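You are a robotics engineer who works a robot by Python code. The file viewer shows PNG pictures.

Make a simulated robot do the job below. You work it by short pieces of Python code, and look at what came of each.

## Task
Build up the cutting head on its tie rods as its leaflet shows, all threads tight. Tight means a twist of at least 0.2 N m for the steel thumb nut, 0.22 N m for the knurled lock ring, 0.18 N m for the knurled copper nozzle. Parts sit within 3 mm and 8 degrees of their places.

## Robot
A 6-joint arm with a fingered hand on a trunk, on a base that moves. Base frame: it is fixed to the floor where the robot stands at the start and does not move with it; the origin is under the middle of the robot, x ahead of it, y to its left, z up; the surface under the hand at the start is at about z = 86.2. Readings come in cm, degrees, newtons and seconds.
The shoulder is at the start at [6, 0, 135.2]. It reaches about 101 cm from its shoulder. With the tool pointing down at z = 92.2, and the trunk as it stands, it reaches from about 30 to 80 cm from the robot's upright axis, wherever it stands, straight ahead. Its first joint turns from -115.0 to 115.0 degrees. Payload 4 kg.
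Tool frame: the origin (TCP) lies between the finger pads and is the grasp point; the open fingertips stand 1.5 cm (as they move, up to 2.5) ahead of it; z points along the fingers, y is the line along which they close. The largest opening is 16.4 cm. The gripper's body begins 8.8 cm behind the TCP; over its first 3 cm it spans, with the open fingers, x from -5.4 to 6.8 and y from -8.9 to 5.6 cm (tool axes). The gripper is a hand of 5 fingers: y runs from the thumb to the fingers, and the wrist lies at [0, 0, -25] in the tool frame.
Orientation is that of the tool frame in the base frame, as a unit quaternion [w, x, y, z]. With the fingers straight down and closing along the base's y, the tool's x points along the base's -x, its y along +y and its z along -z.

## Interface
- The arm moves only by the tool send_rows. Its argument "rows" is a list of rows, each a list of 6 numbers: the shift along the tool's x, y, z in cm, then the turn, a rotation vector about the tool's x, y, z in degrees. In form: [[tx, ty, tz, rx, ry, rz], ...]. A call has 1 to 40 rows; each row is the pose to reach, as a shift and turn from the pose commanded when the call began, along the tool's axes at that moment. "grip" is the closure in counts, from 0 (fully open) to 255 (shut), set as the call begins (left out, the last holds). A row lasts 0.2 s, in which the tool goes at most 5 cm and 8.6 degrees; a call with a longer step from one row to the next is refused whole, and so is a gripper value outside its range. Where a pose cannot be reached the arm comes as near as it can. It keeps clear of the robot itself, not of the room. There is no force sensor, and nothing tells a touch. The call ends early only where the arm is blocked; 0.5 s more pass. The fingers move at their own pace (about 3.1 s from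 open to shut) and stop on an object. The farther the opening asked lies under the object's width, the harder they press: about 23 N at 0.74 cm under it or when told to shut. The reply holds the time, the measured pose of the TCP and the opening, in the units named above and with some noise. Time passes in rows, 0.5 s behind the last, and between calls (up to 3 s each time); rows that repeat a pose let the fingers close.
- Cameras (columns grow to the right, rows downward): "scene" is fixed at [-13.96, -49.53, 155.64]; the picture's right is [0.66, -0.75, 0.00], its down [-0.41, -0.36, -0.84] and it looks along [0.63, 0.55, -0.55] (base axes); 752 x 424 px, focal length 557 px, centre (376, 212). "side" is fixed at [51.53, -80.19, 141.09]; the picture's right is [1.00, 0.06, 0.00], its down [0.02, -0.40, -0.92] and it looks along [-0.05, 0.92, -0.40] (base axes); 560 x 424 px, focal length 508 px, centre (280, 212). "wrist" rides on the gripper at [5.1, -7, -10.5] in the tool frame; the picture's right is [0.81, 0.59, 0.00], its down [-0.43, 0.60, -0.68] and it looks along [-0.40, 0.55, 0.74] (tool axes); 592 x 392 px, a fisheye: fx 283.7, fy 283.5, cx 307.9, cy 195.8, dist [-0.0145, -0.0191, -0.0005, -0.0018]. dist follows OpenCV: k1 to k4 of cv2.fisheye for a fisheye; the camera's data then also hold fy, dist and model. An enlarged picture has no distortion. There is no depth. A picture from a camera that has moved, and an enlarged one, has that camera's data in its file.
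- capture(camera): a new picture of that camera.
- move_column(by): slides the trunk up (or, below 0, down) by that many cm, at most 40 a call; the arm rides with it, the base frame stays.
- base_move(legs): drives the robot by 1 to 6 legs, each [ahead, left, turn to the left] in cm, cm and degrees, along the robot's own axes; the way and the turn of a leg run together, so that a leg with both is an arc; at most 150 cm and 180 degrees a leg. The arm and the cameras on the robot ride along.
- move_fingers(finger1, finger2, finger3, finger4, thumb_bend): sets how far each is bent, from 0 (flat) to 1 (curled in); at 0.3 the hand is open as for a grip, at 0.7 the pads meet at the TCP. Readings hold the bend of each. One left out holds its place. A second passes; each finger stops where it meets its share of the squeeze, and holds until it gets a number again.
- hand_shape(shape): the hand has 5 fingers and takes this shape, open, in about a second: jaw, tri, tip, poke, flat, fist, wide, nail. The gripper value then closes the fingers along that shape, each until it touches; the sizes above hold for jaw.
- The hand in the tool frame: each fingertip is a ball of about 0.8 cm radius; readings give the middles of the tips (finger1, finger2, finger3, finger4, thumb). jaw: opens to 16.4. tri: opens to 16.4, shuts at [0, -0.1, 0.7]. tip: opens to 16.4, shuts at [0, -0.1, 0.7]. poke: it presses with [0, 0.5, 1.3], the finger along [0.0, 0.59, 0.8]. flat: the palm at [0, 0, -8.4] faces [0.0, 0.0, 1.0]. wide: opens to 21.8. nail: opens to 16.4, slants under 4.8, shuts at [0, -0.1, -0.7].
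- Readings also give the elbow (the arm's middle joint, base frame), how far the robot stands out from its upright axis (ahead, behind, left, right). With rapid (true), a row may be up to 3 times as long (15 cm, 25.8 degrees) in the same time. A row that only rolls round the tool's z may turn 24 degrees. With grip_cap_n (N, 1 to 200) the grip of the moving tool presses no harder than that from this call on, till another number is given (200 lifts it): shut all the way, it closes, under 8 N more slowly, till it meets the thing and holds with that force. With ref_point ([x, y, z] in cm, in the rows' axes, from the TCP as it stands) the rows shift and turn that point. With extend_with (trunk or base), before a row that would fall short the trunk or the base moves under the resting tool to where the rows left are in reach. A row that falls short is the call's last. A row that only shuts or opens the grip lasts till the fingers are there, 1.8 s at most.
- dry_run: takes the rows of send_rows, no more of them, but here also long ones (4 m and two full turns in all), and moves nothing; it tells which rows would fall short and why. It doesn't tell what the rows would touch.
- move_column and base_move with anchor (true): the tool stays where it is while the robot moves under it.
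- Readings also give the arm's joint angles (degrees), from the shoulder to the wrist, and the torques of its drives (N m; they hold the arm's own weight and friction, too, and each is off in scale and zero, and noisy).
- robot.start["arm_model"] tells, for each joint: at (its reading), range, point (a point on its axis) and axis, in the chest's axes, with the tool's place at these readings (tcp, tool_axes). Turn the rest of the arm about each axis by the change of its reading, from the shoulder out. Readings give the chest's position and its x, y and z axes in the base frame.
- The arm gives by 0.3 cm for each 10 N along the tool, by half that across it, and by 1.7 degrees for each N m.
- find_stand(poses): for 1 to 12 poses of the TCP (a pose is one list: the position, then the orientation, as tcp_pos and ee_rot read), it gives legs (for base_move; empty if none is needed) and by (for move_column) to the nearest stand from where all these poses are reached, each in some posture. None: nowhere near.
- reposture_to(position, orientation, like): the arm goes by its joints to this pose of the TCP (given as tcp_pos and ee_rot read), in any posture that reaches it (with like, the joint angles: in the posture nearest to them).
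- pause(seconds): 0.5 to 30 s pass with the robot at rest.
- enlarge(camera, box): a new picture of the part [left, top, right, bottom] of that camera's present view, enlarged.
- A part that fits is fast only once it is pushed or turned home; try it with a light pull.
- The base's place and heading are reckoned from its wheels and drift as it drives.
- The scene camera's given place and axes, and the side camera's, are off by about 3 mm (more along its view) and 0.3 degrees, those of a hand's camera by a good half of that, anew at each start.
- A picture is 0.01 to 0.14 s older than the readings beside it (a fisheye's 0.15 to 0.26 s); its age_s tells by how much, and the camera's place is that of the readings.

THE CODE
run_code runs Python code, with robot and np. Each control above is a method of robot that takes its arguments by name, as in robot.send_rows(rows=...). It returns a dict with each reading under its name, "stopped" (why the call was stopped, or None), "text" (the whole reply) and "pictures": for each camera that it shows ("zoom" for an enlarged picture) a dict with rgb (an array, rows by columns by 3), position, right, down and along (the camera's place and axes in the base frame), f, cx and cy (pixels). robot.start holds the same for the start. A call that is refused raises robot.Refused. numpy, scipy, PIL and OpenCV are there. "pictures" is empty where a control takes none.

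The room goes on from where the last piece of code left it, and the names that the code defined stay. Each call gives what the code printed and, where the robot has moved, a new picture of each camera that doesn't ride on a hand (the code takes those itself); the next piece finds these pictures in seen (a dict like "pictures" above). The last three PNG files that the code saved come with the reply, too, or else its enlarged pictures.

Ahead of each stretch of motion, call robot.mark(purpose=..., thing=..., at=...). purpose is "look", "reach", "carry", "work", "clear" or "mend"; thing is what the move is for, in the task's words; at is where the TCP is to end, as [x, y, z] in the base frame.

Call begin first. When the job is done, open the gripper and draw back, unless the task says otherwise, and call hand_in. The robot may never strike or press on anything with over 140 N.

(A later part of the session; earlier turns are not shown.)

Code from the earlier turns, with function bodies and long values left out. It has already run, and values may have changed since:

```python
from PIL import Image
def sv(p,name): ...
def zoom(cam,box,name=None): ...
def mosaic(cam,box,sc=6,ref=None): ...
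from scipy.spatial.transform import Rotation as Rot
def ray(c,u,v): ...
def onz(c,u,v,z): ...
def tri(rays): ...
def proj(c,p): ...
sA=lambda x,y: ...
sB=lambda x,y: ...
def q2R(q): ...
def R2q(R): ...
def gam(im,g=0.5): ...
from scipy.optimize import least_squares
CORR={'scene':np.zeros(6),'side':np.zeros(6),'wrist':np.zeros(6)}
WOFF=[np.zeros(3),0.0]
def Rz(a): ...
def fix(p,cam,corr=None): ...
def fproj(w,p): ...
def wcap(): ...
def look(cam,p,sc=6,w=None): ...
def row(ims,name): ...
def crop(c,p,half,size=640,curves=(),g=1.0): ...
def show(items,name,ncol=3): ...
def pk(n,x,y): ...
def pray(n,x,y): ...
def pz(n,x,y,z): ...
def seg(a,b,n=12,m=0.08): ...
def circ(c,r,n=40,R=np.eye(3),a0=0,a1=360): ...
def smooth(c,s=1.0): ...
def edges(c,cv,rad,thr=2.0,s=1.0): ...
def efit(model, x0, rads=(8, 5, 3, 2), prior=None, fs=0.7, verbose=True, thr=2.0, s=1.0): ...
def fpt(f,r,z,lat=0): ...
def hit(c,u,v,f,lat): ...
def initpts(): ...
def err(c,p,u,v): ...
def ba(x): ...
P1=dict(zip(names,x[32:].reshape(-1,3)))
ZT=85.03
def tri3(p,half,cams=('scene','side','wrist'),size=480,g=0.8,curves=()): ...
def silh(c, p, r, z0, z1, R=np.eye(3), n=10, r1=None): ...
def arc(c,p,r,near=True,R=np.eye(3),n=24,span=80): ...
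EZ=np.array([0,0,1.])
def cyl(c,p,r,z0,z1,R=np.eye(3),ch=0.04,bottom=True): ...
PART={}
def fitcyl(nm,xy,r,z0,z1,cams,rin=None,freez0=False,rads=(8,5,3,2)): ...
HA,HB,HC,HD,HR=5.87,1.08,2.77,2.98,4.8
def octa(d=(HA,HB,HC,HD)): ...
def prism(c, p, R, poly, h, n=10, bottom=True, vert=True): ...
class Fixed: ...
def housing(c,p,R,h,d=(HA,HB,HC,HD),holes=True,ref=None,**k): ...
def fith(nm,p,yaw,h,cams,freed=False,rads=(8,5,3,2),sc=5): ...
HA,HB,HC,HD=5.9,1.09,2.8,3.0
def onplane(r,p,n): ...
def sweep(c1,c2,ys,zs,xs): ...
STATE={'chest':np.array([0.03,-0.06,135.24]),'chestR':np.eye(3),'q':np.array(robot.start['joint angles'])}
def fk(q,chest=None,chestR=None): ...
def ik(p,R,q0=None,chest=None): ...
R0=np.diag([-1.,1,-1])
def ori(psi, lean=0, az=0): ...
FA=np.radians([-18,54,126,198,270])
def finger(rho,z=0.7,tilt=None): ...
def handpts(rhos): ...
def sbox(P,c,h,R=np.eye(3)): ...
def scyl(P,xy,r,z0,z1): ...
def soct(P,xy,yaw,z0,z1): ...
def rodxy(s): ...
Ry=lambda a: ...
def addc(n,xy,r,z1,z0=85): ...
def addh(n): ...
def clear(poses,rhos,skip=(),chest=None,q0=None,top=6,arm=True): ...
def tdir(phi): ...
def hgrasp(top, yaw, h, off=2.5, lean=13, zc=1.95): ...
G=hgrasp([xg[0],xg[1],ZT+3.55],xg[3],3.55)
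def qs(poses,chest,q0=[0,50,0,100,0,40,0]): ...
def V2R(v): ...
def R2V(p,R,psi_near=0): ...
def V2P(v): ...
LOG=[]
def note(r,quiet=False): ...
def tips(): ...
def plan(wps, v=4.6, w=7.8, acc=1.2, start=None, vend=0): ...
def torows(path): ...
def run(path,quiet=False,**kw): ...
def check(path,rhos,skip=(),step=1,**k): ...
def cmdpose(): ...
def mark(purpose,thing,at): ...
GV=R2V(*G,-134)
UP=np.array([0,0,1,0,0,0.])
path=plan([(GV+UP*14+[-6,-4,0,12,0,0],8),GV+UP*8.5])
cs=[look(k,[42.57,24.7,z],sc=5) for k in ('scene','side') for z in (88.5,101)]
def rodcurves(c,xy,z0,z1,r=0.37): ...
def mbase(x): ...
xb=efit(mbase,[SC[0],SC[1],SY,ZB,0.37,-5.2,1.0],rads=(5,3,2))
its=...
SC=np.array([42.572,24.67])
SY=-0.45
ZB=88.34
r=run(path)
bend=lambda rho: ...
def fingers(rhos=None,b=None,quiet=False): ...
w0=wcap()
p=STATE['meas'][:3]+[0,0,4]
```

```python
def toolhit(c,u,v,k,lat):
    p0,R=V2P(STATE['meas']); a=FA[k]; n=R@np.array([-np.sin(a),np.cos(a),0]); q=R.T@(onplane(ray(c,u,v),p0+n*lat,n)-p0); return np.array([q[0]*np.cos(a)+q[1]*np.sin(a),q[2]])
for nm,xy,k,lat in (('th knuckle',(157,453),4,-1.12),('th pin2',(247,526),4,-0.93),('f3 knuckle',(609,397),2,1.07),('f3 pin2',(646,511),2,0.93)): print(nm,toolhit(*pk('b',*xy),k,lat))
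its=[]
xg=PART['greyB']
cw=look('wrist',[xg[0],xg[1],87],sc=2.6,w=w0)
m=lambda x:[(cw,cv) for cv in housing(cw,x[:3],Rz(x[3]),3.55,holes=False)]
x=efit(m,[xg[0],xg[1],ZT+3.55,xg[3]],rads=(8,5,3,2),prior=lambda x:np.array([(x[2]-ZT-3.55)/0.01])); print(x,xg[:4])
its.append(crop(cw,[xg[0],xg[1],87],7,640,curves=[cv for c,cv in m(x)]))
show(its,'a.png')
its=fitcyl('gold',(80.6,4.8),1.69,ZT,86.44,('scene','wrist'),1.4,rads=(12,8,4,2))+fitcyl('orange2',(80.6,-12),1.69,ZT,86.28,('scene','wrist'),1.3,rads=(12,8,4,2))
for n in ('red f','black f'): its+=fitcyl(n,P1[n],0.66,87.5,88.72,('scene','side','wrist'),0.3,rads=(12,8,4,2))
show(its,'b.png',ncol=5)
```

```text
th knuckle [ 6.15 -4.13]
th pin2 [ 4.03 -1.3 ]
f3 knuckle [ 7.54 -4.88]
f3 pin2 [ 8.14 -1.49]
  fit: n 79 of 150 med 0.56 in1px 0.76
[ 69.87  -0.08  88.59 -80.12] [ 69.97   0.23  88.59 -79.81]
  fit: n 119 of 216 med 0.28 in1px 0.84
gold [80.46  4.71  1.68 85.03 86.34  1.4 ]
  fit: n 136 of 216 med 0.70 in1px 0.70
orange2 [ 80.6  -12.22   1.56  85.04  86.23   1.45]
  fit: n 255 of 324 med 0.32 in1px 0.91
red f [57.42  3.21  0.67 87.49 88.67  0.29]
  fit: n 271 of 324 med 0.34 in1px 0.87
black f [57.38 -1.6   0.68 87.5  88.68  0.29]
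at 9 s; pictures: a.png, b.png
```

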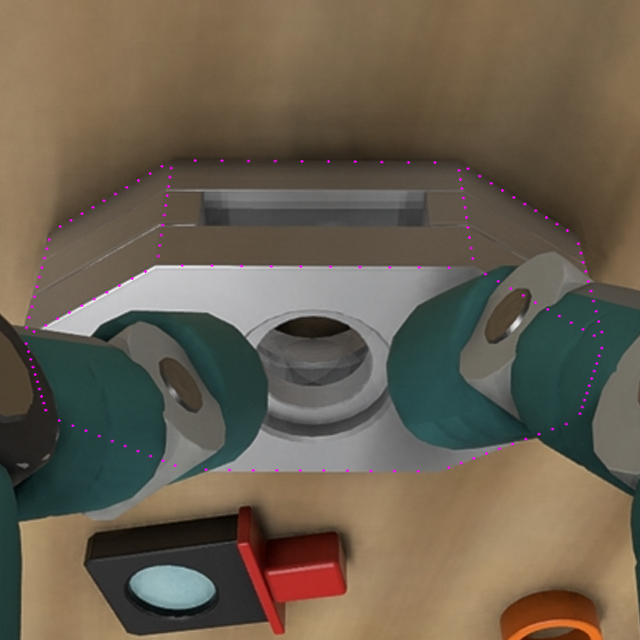

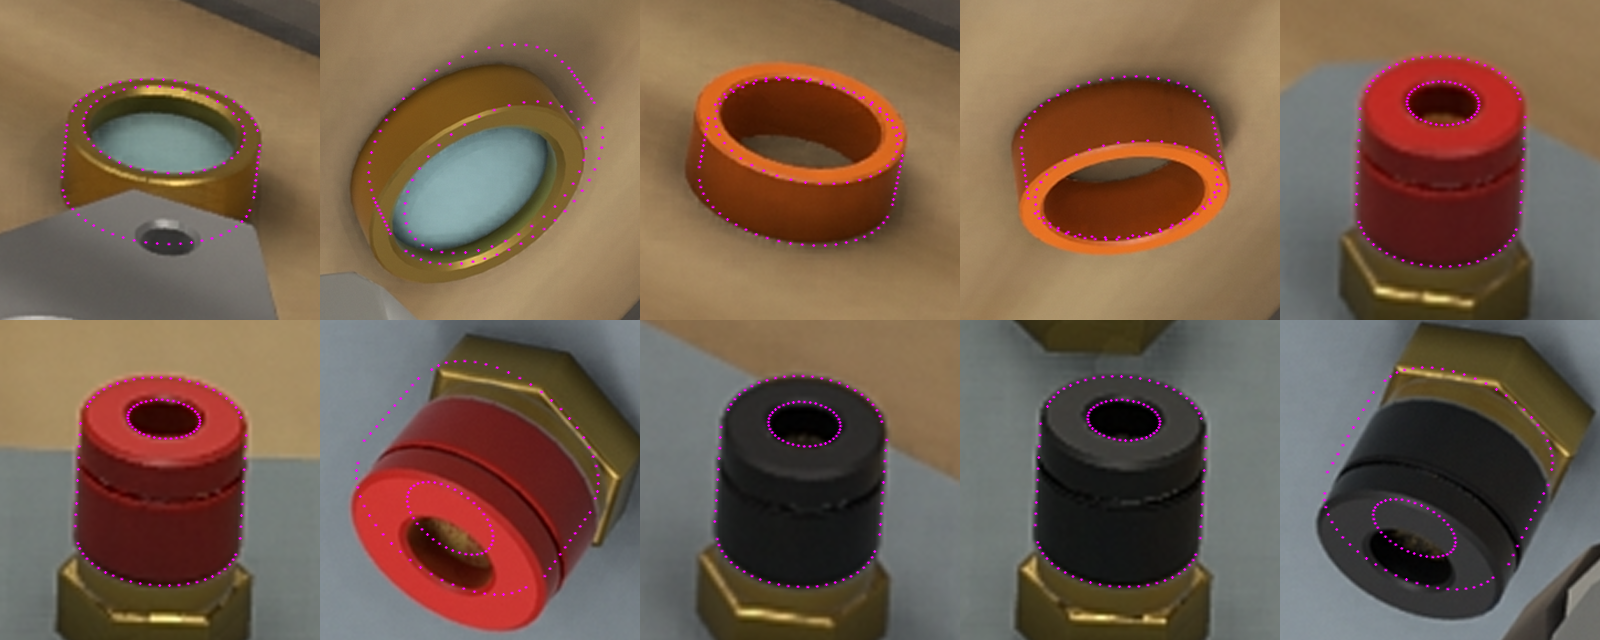

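```python
def moved(c,d):
    # camera c moved by d: shift (world, cm), turn (world, degrees) about the camera
    k=dict(c); R=Rot.from_rotvec(np.radians(d[3:6])).as_matrix(); k['position']=c['position']+d[:3]
    for n in ('right','down','along'): k[n]=R@c[n]
    return k
def ringc(c,p,r,h,rin,R=np.eye(3),bottom=True):
    p=np.asarray(p,float); return cyl(c,p,r,-h,0,R,bottom=bottom)+([circ(p,rin,30,R)] if rin else [])
its=fitcyl('gold',(80.5,4.7),1.69,ZT,86.44,('scene',),1.4)+fitcyl('orange2',(80.5,-12.1),1.69,ZT,86.28,('scene',),1.3)+fitcyl('blue f',P1['blue f'],0.67,87.5,88.69,('scene','side'),0.29)
LM={'red f':(57.42,3.21,88.68,0.67,1.2,0.29),'black f':(57.38,-1.6,88.68,0.67,1.2,0.29),'orange1':(44.08,-1.39,86.28,1.69,1.24,1.3),'green':(44.15,-12.39,86.44,1.69,1.4,1.4),
    'gold':(*PART['gold'][:2],86.44,1.69,1.4,1.4),'orange2':(*PART['orange2'][:2],86.28,1.69,1.24,1.3)}
cl={n:look('wrist',v[:3],sc=4.5,w=w0) for n,v in LM.items()}
def mloc(d):
    out=[]
    for n,v in LM.items():
        c=moved(cl[n],d); out+=[(c,cv) for cv in ringc(c,v[:3],*v[3:])]
    c=moved(cw,d); out+=[(c,cv) for cv in housing(c,xg[:3],Rz(xg[3]),3.55,holes=False)]
    return out
d=efit(mloc,[0.05,0.25,0,0,0,0],rads=(14,10,6,4,2),prior=lambda d:np.r_[d[:3]/0.5,d[3:]/1.0]); print(d)
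mm=mloc(d)
its=[crop(moved(cl[n],d),np.array(v[:3])-[0,0,0.6],v[3]*1.8,320,curves=[cv for c,cv in mm if c['raw'] is cl[n]['raw']]) for n,v in LM.items()]
show(its,'b.png',ncol=6)
p0,R=V2P(STATE['meas']); print(w0['raw']['position'],p0+R@[5.1,-7,-10.5])
its=[]
for k in ('scene','side'):
    c=look(k,p0+[0,0,2],sc=4.5); cv=[circ(p0+R@np.array(f),0.8,30,np.array([c['right'],c['down'],c['along']]).T) for f in STATE['r']['fingertips']]
    cv+=[circ(p0+R@[4.6*np.cos(a),4.6*np.sin(a),-9],1.05,30,np.array([c['right'],c['down'],c['along']]).T) for a in FA]
    its.append(crop(c,p0+[0,0,2],10,960,curves=cv))
show(its,'a.png')
```

```text
fit: n 94 of 108 med 0.24 in1px 0.93
gold [80.22  4.58  1.68 85.03 86.51  1.39]
  fit: n 108 of 108 med 0.33 in1px 0.98
orange2 [ 80.73 -12.06   1.68  85.03  86.27   1.28]
  fit: n 216 of 216 med 0.25 in1px 0.99
blue f [57.33 -6.42  0.68 87.51 88.69  0.29]
  fit: n 593 of 738 med 0.47 in1px 0.85
[ 0.09  0.32 -0.1  -0.1   0.02  0.04]
[ 67.52  13.42 104.03] [ 67.77  13.56 104.07]
at 9 s; pictures: b.png, a.png
```

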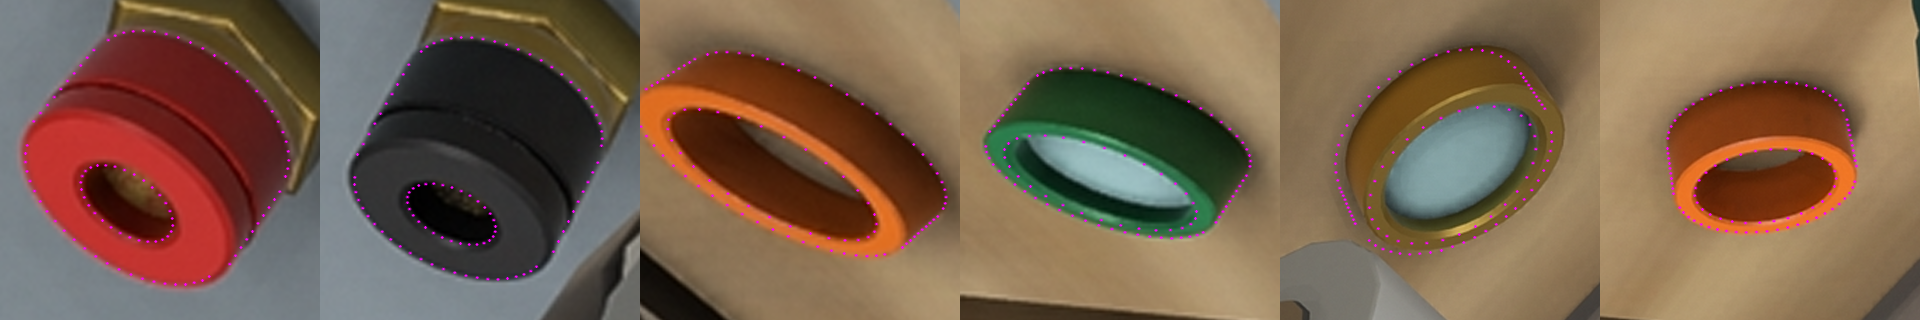

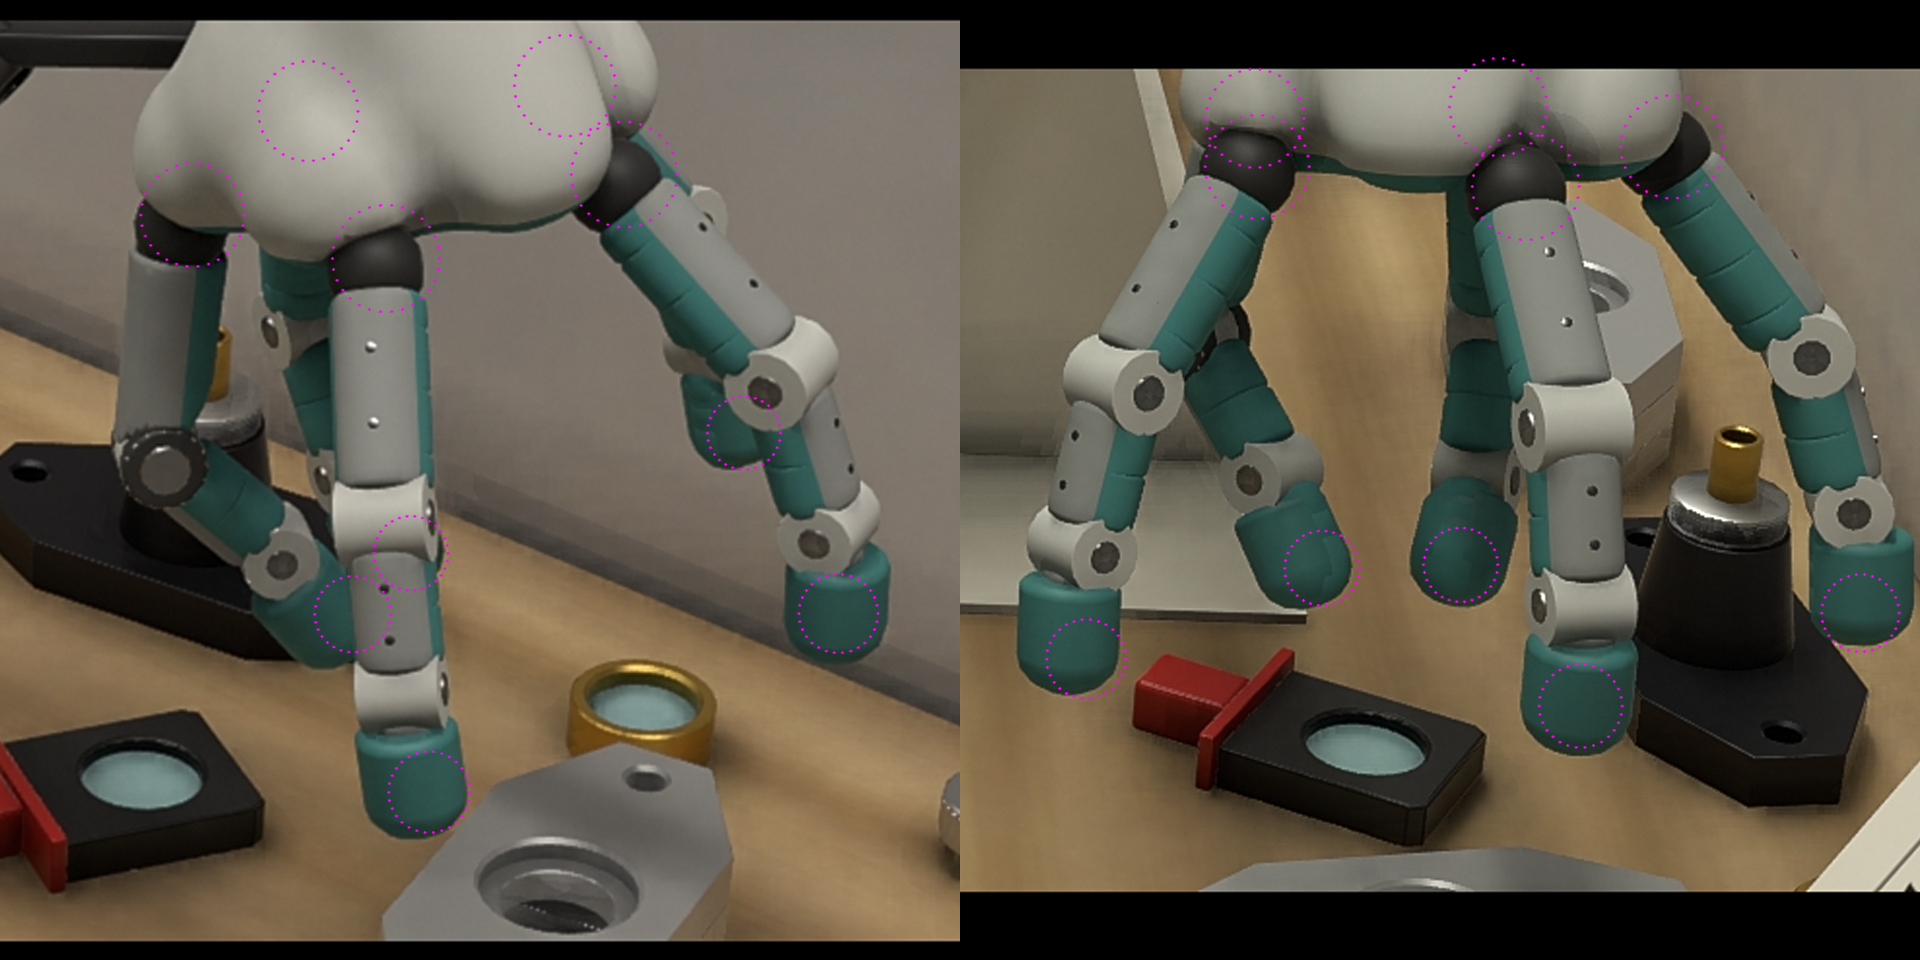

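```python
def finger(rho,z=0.7,tilt=None):
    tilt=np.radians(np.interp(rho,[0.8,2.7,8,9],[-40,-30,-3,7]) if tilt is None else tilt); tip=np.array([rho,z]); d=tip-2.38*np.array([np.sin(tilt),np.cos(tilt)]); b=np.array([4.6,-9.0])
    v=d-b; L=min(np.linalg.norm(v),8.4); a=np.arccos((5.03**2+L*L-3.42**2)/(2*5.03*L))+np.arctan2(v[0],v[1]); return [b,b+5.03*np.array([np.sin(a),np.cos(a)]),d,tip]
print(finger(2.68),finger(8.05))
CAMP=np.array([5.09,-7.0,-10.5]); _r=np.array([np.cos(np.radians(36)),np.sin(np.radians(36)),0]); _a=np.array([-0.398,0.548,0.736]); _a-=_r*(_a@_r); _a/=np.linalg.norm(_a)
CAMR=np.array([_r,np.cross(_a,_r),_a]).T
def handeye():
    k=CORR['wrist']; return CAMP+CAMR@k[:3],CAMR@Rot.from_rotvec(k[3:]).as_matrix()
def toolfrom(c):
    p,R=handeye(); Rc=np.array([c['right'],c['down'],c['along']]).T; Rt=Rc@R.T; return R2V(c['position']-Rt@p,Rt,STATE['cmd'][3])
print('by picture data',toolfrom(w0)); TRUE=toolfrom(moved(w0,d)); print('true',TRUE,'cmd',STATE['cmd']); STATE['bias']=TRUE-STATE['cmd']; print('bias',STATE['bias'])
c=moved(cw,d); it=crop(cw,[xg[0],xg[1],87],7,640); Rg=Rz(xg[3])
for a in ((205,190),(426,190),(203,226),(428,226),(310,161),(310,267)):
    _,u0,v0,up,_s=it[1]; q=onplane(ray(c,u0+a[0]/up,v0+a[1]/up),xg[:3]-Rg[:,0]*HC,Rg[:,0]); print(Rg.T@(q-[xg[0],xg[1],ZT]))
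aim=lambda g:np.array(g,float)-STATE['bias']
path=plan([(aim(GV+UP*2.5),1.5,2.5),(aim(GV+UP*0.05),0,1.0)])
check(path+STATE['bias'],[2.7,8.64,8.05,8.64,2.7])
```

```text
[array([ 4.6, -9. ]), array([ 5.87, -4.13]), array([ 3.87, -1.36]), array([2.68, 0.7 ])] [array([ 4.6, -9. ]), array([ 7.74, -5.07]), array([ 8.15, -1.68]), array([8.05, 0.7 ])]
by picture data [  69.42    2.8    95.73 -133.69   -7.73  -10.37]
true [  69.52    3.11   95.66 -133.65   -7.81  -10.43] cmd [  69.51    2.78   95.67 -133.81   -7.64  -10.52]
bias [ 0.01  0.33 -0.01  0.16 -0.17  0.09]
[-2.8  -2.2   1.08]
[-2.8   2.25  1.05]
[-2.8  -2.17  2.3 ]
[-2.8   2.21  2.27]
[-2.8  -0.09  0.02]
[-2.8  -0.08  3.57]
 rows 6 | every row is in reach
 clear: [(0.21, 'table', 'f1', 6), (0.96, 'greyB', 'f1', 4), (1.36, 'holder', 'f4', 5), (1.57, 'drawer2', 'f3', 5), (1.64, 'drawer1', 'f1', 5), (1.86, 'gold', 'f2', 6)]
 q end [ -7.  58.   0.  78. -18.  45.  64.] min [ -8.  49.   0.  78. -18.  45.  62.] max [ -7.  58.   0.  80. -17.  51.  64.] ik err 0.00
at 9 s; pictures: scene, side
```

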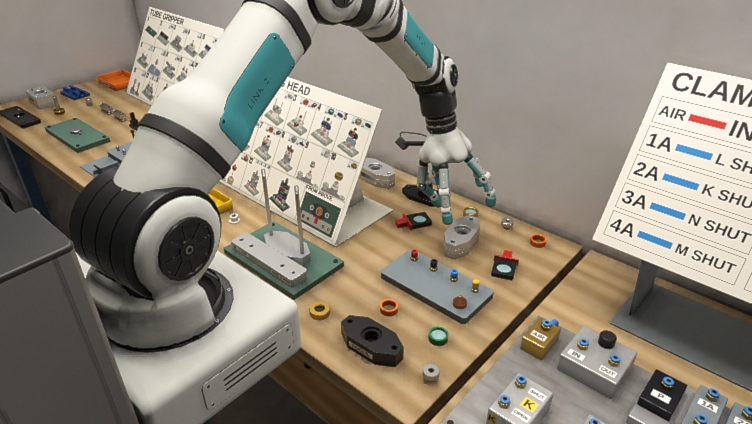

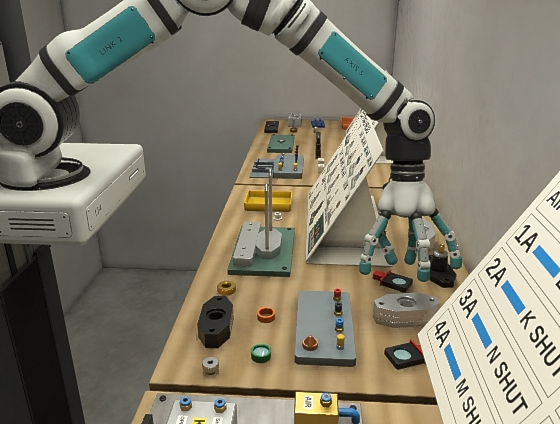

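```python
G=hgrasp([xg[0],xg[1],ZT+3.55],xg[3],3.55,off=2.4,lean=13.5,zc=2.39); GV=R2V(*G,-134); print(GV)
path=plan([(aim(GV+UP*2.5),1.5,2.5),(aim(GV),0,1.0)])
mark('reach','first grey housing',GV)
run(path)
fingers([0.6,6.3,5.35,6.3,0.6])
def hview(name,p=None,half=9,wp=None,wsc=2.4,whalf=6,cams=('scene','side'),sc=4.5,size=640,g=0.8):
    global w0
    w0=wcap(); p=STATE['cmd'][:3] if p is None else np.asarray(p,float); wp=p if wp is None else wp
    cs=[look(k,p,sc=sc) for k in cams]+[look('wrist',wp,sc=wsc,w=w0)]
    show([crop(c,p,half,size,g=g) for c in cs[:-1]]+[crop(cs[-1],wp,whalf,size,g=g)],name); return cs
cs=hview('a.png',[70,0.3,88.5])
```

```text
[  69.52    2.68   87.61 -133.81   -7.94  -10.92]
t 10.7 stopped None | meas [  69.58    2.35   87.59 -133.48   -8.72  -10.39] off [ 0.07 -0.01 -0.03  0.49 -0.95  0.63] | w 1.59 bend [0.61, 0.32, 0.35, 0.31, 0.61]
   q [-7.3, 57.4, 0.0, 77.5, -18.8, 46.7, 63.9] tq [-0.16, -24.23, 0.0, -4.96, 0.42, -0.29, 0.08]
t 11.8 stopped None | meas [  69.49    2.29   87.73 -134.     -7.61  -10.87] off [-0.02 -0.07  0.11 -0.03  0.15  0.14] | w 0.0 bend [0.67, 0.4, 0.42, 0.34, 0.7]
   q [-7.2, 56.8, 0.0, 78.7, -18.7, 45.1, 64.6] tq [0.55, -25.67, 0.43, -4.58, -0.64, -0.05, -0.14]
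[[   1.24    7.09    6.59    8.08    0.91]
 [ -15.38   54.36  125.67 -164.35  -90.63]
 [   0.83    0.75    0.63    0.73    0.98]]
at 12 s; pictures: scene, side, a.png
```

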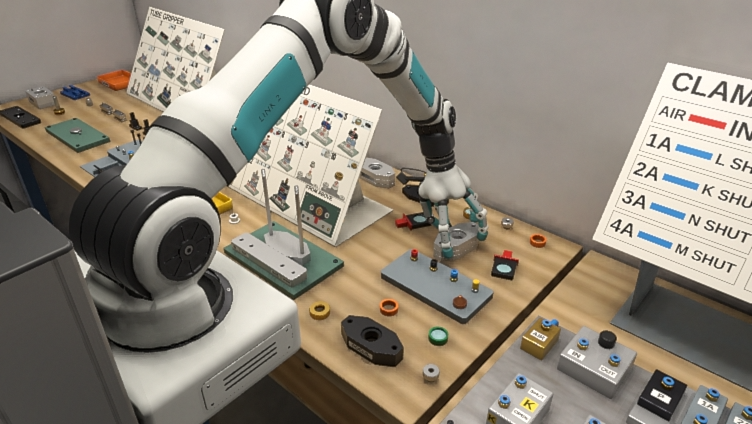

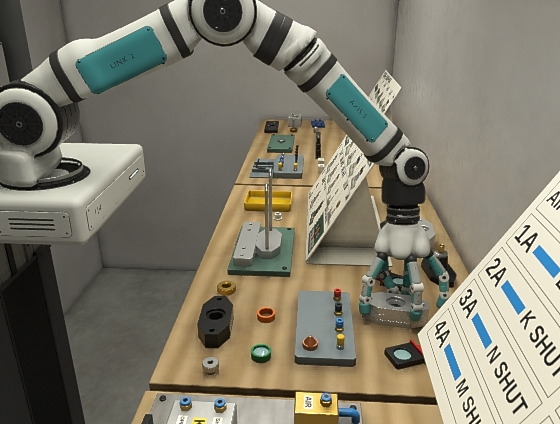

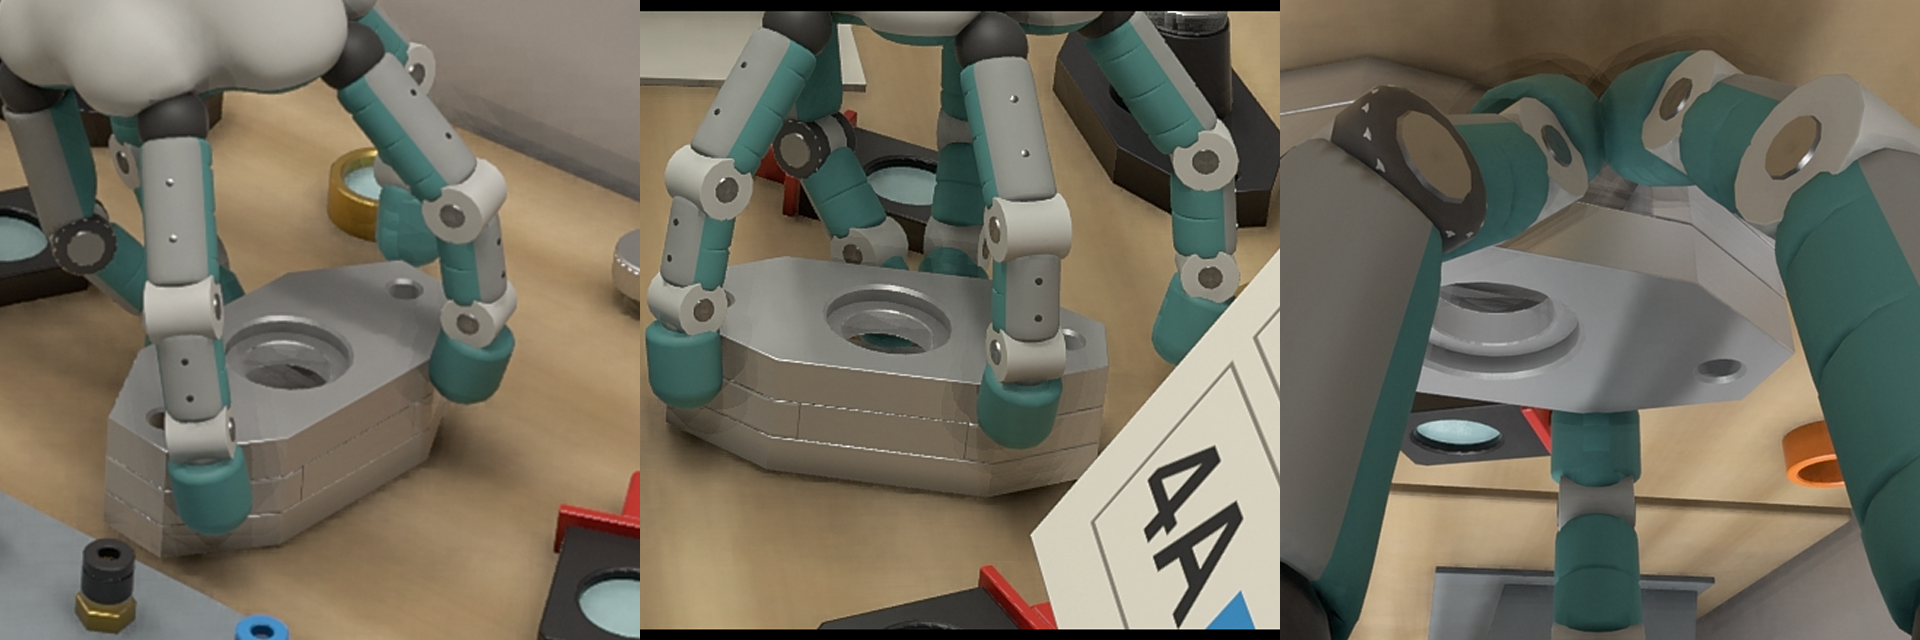

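```python
print(tri([pray('a',404,289),pray('a',1072,339)]),tri([pray('a',290,352),pray('a',888,316)]))
def fit6(cs,p,yaw,h,rads=(10,6,4,2),tilt=(0,0),sig=3.0,extra=None,**k):
    def PR(x): return x[:3],Rot.from_rotvec(np.radians([x[4],x[5],0])).as_matrix()@Rz(x[3])
    def model(x):
        p,R=PR(x); return [(c,cv) for c in cs for cv in housing(c,p,R,h,**k)+([circ(p,1.85,30,R)] if extra is None else extra(c,p,R))]
    x=efit(model,np.r_[p,yaw,tilt],rads=rads,prior=lambda x:x[4:6]/sig); return x,model
pc=tri([pray('a',290,352),pray('a',888,316)])[0]; ph=tri([pray('a',404,289),pray('a',1072,339)])[0]; yaw=np.degrees(np.arctan2(*(ph-pc)[[1,0]]))-90
x,m=fit6(cs[:2],pc,yaw,3.55); print(x)
p0,R=V2P(STATE['cmd']+STATE['bias']); F=np.array(STATE['r']['fingertips'])@R.T+p0; print((F-[x[0],x[1],ZT])@Rz(x[3]))
show([crop(c,[69,0.3,88.5],9,900,curves=[cv for cc,cv in m(x) if cc is c]+[circ(f,0.8,30,np.array([c['right'],c['down'],c['along']]).T) for f in F]) for c in cs[:2]],'a.png')
Image.fromarray(w0['rgb']).resize((1184,784),Image.BICUBIC).save('b.png')
```

```text
(array([72.91, -0.6 , 88.52]), [0.05794664028542461, 0.05794664028544089]) (array([67.9 , -0.09, 88.76]), [0.04265855780220895, 0.04265855780219994])
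Traceback (most recent call last):
  File "code30", line 7, in fit6
    x=efit(model,np.r_[p,yaw,tilt],rads=rads,prior=lambda x:x[4:6]/sig); return x,model
  File "code12", line 52, in efit
    sol=least_squares(resp,x,diff_step=None,x_scale='jac',max_nfev=25); x=sol.x
  File "code12", line 50, in resp
    r=res(x); f=max(fs,rad/4); r=np.sign(r)*f*np.sqrt(np.log1p((r/f)**2))
  File "code12", line 47, in res
    out=[(((proj(c,cv)-t[0])*t[1]).sum(1))[t[2]] for (c,cv),t in zip(model(x),T)]
            ~~~~~~~~~~^~~~~
ValueError: operands could not be broadcast together with shapes (10,2) (20,2)
at 12 s; pictures: none, as the robot has not moved
```

```python
VIS={'mode':None,'L':[],'i':0}
def frozen(v):
    if VIS['mode']=='rec': VIS['L'].append(v)
    elif VIS['mode']=='play': v=VIS['L'][VIS['i']]; VIS['i']+=1
    return v
def prism(c,p,R,poly,h,n=10,bottom=True,vert=True,top=True):
    T=np.c_[poly,np.zeros(len(poly))]@R.T+p; B=T-R[:,2]*h; out=[]; m=len(T)
    E=np.roll(T,-1,0)-T; N=np.cross(E,R[:,2]); Vv=c['position']-T; vis=frozen((N*Vv).sum(1)/np.linalg.norm(N,axis=1)/np.linalg.norm(Vv,axis=1)>0.08)
    for i in range(m):
        if top: out.append(seg(T[i],T[(i+1)%m],n))
        if bottom and vis[i]: out.append(seg(B[i],B[(i+1)%m],n))
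        if vert and (vis[i] or vis[i-1]): out.append(seg(T[i],B[i],n))
    return out
def occl(c,cv,S):
    # points of cv hidden by the spheres S (x,y,z,r)
    o=c['position']; D=cv-o; L=np.linalg.norm(D,axis=1); D=D/L[:,None]; Q=S[:,:3]-o; t=D@Q.T; d2=(Q*Q).sum(1)[None]-t*t
    return ((d2<S[:,3][None]**2)&(t>0.5)&(t<L[:,None]+0.2)).any(1)
def handspheres(v=None,chains=None):
    p,R=V2P(STATE['cmd']+STATE['bias'] if v is None else v); T=tips(); out=[]
    for k in range(5):
        ch=chains[k] if chains and chains[k] is not None else (finger(T[0,k],T[2,k]) if T[0,k]<10 else finger(T[0,k],T[2,k],25)); a=FA[k]
        for j,rad in enumerate((1.25,1.15,1.15)):
            for t in np.linspace(0,1,8):
                q=ch[j]*(1-t)+ch[j+1]*t; out.append(np.r_[p+R@[q[0]*np.cos(a),q[0]*np.sin(a),q[1]],rad if not(j==2 and t>0.8) else 1.0])
    out+=[np.r_[p+R@[3.3*np.cos(a),3.3*np.sin(a),-11],2.6] for a in np.radians(np.arange(0,360,36))]+[np.r_[p+R@[0,0,z],4] for z in (-14,-17,-20,-24)]
    return np.array(out)
def efit(model,x0,rads=(8,5,3,2),prior=None,fs=0.7,verbose=True,thr=2.0,s=1.0,mask=None):
    x=np.array(x0,float)
    for rad in rads:
        VIS.update(mode='rec',L=[]); M=model(x); VIS['mode']=None
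        T=[list(edges(c,cv,rad,thr,s)) for c,cv in M]
        if mask is not None:
            for t,(c,cv) in zip(T,M): t[2]=t[2]&~occl(c,cv,mask)
        def res(x):
            VIS.update(mode='play',i=0); M=model(x); VIS['mode']=None
            return np.concatenate([(((proj(c,cv)-t[0])*t[1]).sum(1))[t[2]] for (c,cv),t in zip(M,T)])
        def resp(x):
            r=res(x); f=max(fs,rad/4); r=np.sign(r)*f*np.sqrt(np.log1p((r/f)**2))
            return r if prior is None else np.concatenate([r,prior(x)])
        def jac(x):
            r0=resp(x); return np.stack([(resp(x+np.eye(len(x))[i]*1e-4)-r0)/1e-4 for i in range(len(x))],1)
        x=least_squares(resp,x,jac=jac,x_scale='jac',max_nfev=12).x
    r=res(x)
    if verbose: print('  fit: n',len(r),'of',sum(len(t[2]) for t in T),'med %.2f'%np.median(abs(r)),'in1px %.2f'%np.mean(abs(r)<1))
    return x
def tiltR(yaw,a,b): return Rot.from_rotvec(np.radians([a,b,0])).as_matrix()@Rz(yaw)
def fit6(cs,p,yaw,h,rads=(10,6,4,2),tilt=(0,0),sig=3.0,extra=None,mask=None,**k):
    def model(x):
        p,R=x[:3],tiltR(*x[3:6]); return [(c,cv) for c in cs for cv in housing(c,p,R,h,**k)+([circ(p,1.85,30,R)] if extra is None else extra(c,p,R))]
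    x=efit(model,np.r_[p,yaw,tilt],rads=rads,prior=lambda x:x[4:6]/sig,mask=mask); return x,model
def curves(m,x,c): return [cv for cc,cv in m(x) if cc['raw'] is c['raw']]
def balls(c,F): return [circ(f,0.8,30,np.array([c['right'],c['down'],c['along']]).T) for f in F]
def tipsw(v=None):
    p0,R=V2P(STATE['cmd']+STATE['bias'] if v is None else v); return np.array(STATE['r']['fingertips'])@R.T+p0
x,m=fit6(cs[:2],pc,yaw,3.55,tilt=(0,3),mask=handspheres()); print(x)
F=tipsw(); print((F-x[:3])@tiltR(*x[3:6]))
show([crop(c,[69,0.3,88.5],9,900,curves=curves(m,x,c)+balls(c,F)) for c in cs[:2]],'a.png')
Image.fromarray(w0['rgb']).resize((1184,784),Image.BICUBIC).save('b.png')
```

```text
fit: n 259 of 460 med 0.44 in1px 0.83
[ 67.97   0.03  88.61 -99.63  -1.07  -0.5 ]
[[-3.88  1.54 -1.99]
 [-2.97  8.19 -1.25]
 [ 3.27  3.34 -0.17]
 [ 2.4  -5.07 -1.04]
 [-3.18  0.39 -2.07]]
at 12 s; pictures: a.png, b.png
```

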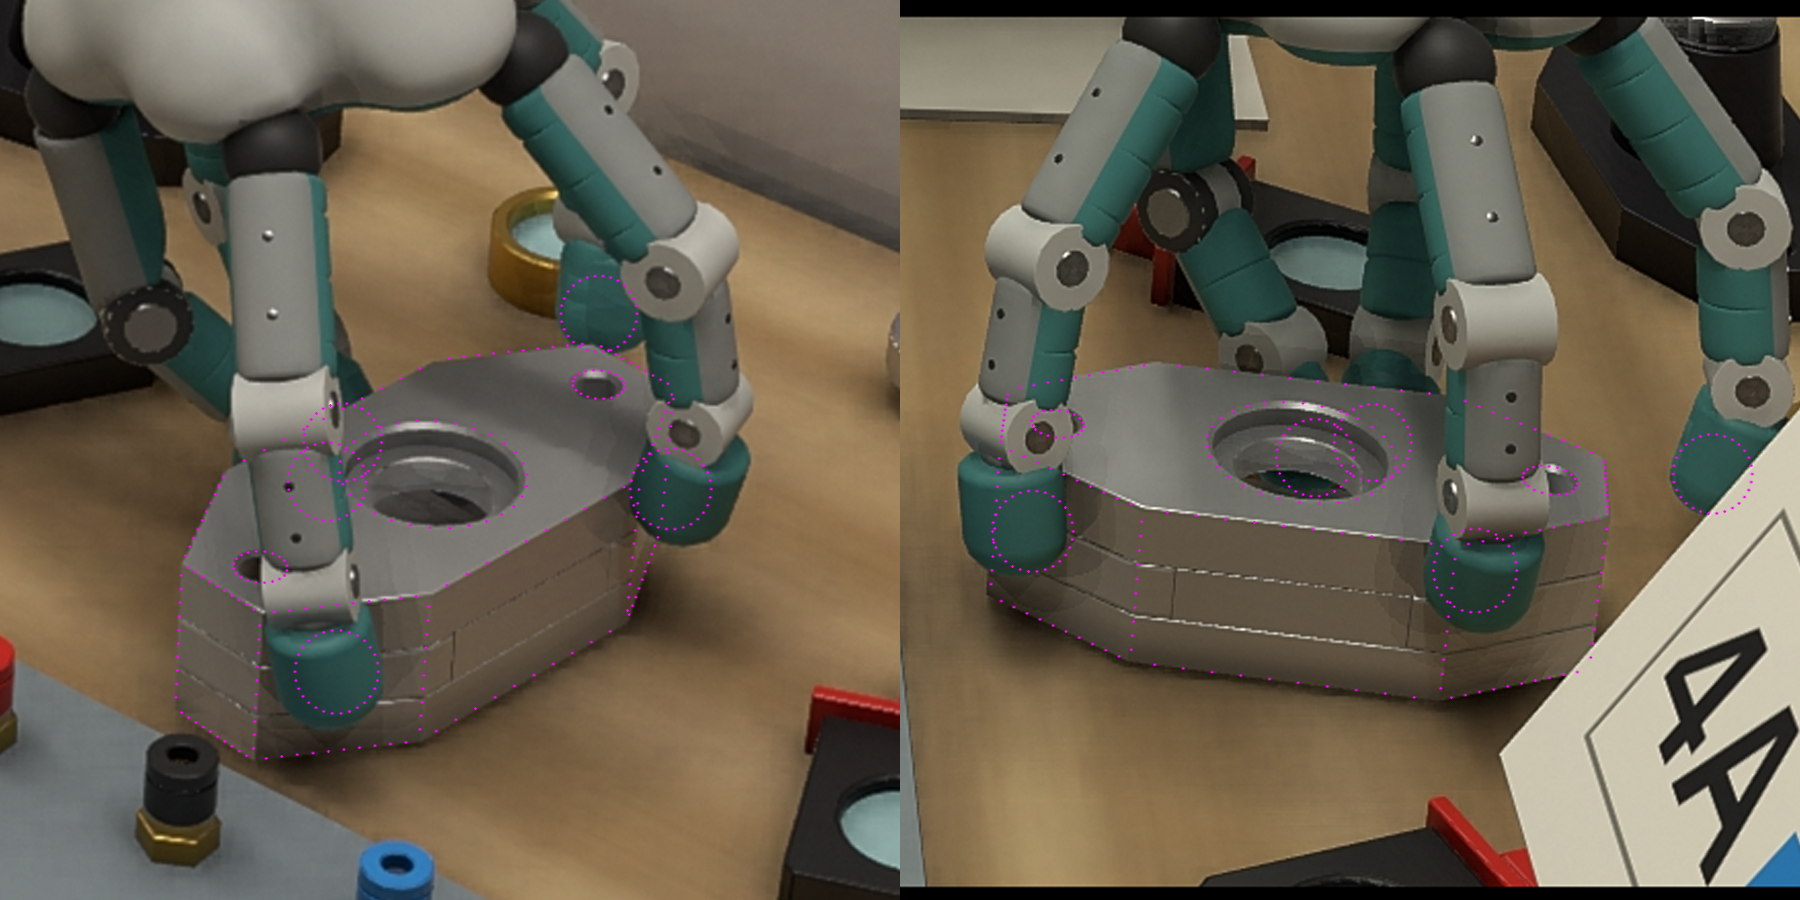

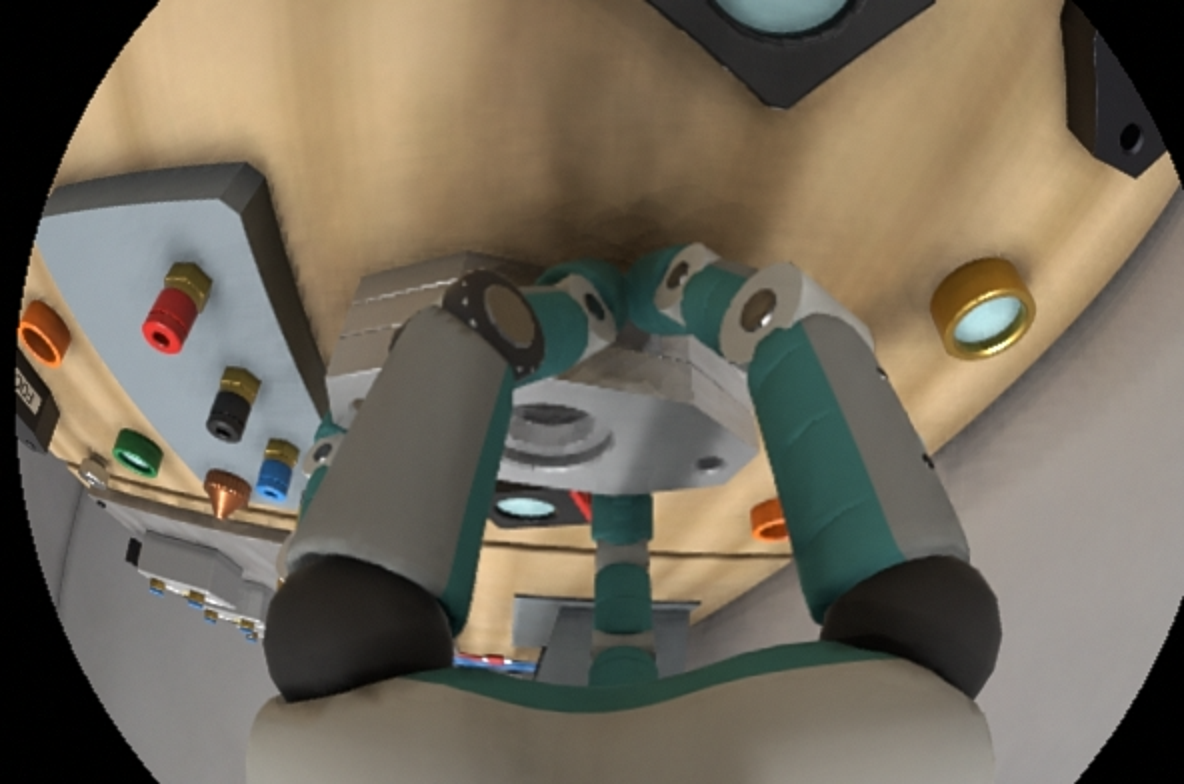

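```python
for c_,m_,r_ in LOG[-4:]:
    f=np.array(r_['fingertips']); print(r_['clock'],np.hypot(f[:,0],f[:,1]),np.degrees(np.arctan2(f[:,1],f[:,0])),f[:,2])
print(STATE['r']['text'])
w1=wcap(); print(toolfrom(w1),STATE['cmd'])
print(np.array(torows(path)) if False else path)
```

```text
7.0 [8.94 9.06 9.07 9.02 8.97] [ -18.11   53.89  125.85 -161.91  -90.45] [0.66 0.69 0.71 0.67 0.7 ]
9.0 [2.76 8.64 8.05 8.64 2.68] [ -19.95   53.99  126.16 -161.92  -90.64] [0.74 0.76 0.53 0.74 0.59]
10.7 [2.76 8.64 8.05 8.83 2.59] [ -19.95   53.99  126.16 -161.91  -90.44] [0.74 0.76 0.53 0.61 0.57]
11.8 [1.24 7.09 6.59 8.08 0.91] [ -15.38   54.36  125.67 -164.35  -90.63] [0.83 0.75 0.63 0.73 0.98]
clock: 11.8
tcp_pos: [69.49, 2.29, 87.73]
ee_rot: [0.113, 0.914, 0.388, -0.024]
grip_width: 0.0
shape: fingers
bend: [0.67, 0.4, 0.42, 0.34, 0.7]
fingertips: [[1.2, -0.33, 0.83], [4.13, 5.76, 0.75], [-3.84, 5.35, 0.63], [-7.78, -2.18, 0.73], [-0.01, -0.91, 0.98]]
joint angles: [-7.2, 56.8, 0.0, 78.7, -18.7, 45.1, 64.6]
joint torques: [0.55, -25.67, 0.43, -4.58, -0.64, -0.05, -0.14]
elbow: [37.42, 4.12, 138.19]
trunk travel left (down, up): [-75.0, 24.0]
robot x, y, heading: [-0.26, -0.05, -0.3]
stands out: [78.2, 30.8, 30.8, 30.8]
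chest position: [0.24, 0.13, 122.21]
chest axes: [[1.0, 0.0001, -0.0018], [-0.0001, 1.0, -0.0013], [0.0018, 0.0013, 1.0]]
[  69.59    2.33   87.71 -134.1    -7.59  -10.82] [  69.51    2.36   87.62 -133.97   -7.76  -11.01]
[[  69.51    2.74   95.11 -133.82   -7.65  -10.57]
 [  69.51    2.62   93.52 -133.87   -7.69  -10.71]
 [  69.51    2.44   91.24 -133.94   -7.74  -10.91]
 [  69.51    2.36   89.25 -133.97   -7.76  -11.01]
 [  69.51    2.36   88.17 -133.97   -7.76  -11.01]
 [  69.51    2.36   87.62 -133.97   -7.76  -11.01]]
at 12 s; pictures: none, as the robot has not moved
```

```python
mark('mend','first grey housing',STATE['cmd'])
fingers([2.4,8.0,7.3,8.5,2.4])
cs=hview('a.png',[68,0,88.5])
x,m=fit6(cs[:2],x[:3],x[3],3.55,mask=handspheres()); print(x)
F=tipsw(); print((F-x[:3])@tiltR(*x[3:6]))
show([crop(c,[68,0.3,88.5],9,900,curves=curves(m,x,c)+balls(c,F)) for c in cs[:2]],'a.png')
print('holder edge',pz('a',5,643,86.65),pz('a',470,896,86.65))
Image.fromarray(w0['rgb']).resize((1184,784),Image.BICUBIC).save('b.png')
```

```text
t 13.1 stopped None | meas [  69.53    2.4    87.51 -134.1    -7.69  -11.09] off [ 0.02  0.04 -0.11 -0.13  0.07 -0.08] | w 1.46 bend [0.62, 0.34, 0.38, 0.32, 0.63]
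   q [-7.3, 56.8, 0.0, 78.8, -19.1, 45.0, 65.0] tq [0.05, -26.52, 0.26, -5.13, -0.14, -0.03, 0.0]
[[   2.37    8.17    7.27    8.68    2.6 ]
 [ -17.67   54.11  125.94 -163.34  -89.78]
 [   0.58    0.7     0.82    0.68    0.84]]
  fit: n 262 of 460 med 0.49 in1px 0.80
[ 67.94  -0.05  88.54 -99.55   0.24  -0.45]
[[-5.05  1.83 -1.98]
 [-3.1   9.3  -1.1 ]
 [ 3.87  3.57 -0.03]
 [ 2.59 -5.62 -0.86]
 [-4.18 -0.97 -2.25]]
holder edge [59.1   4.54 86.65] [58.68 -6.68 86.65]
at 13 s; pictures: scene, side, a.png, b.png
```

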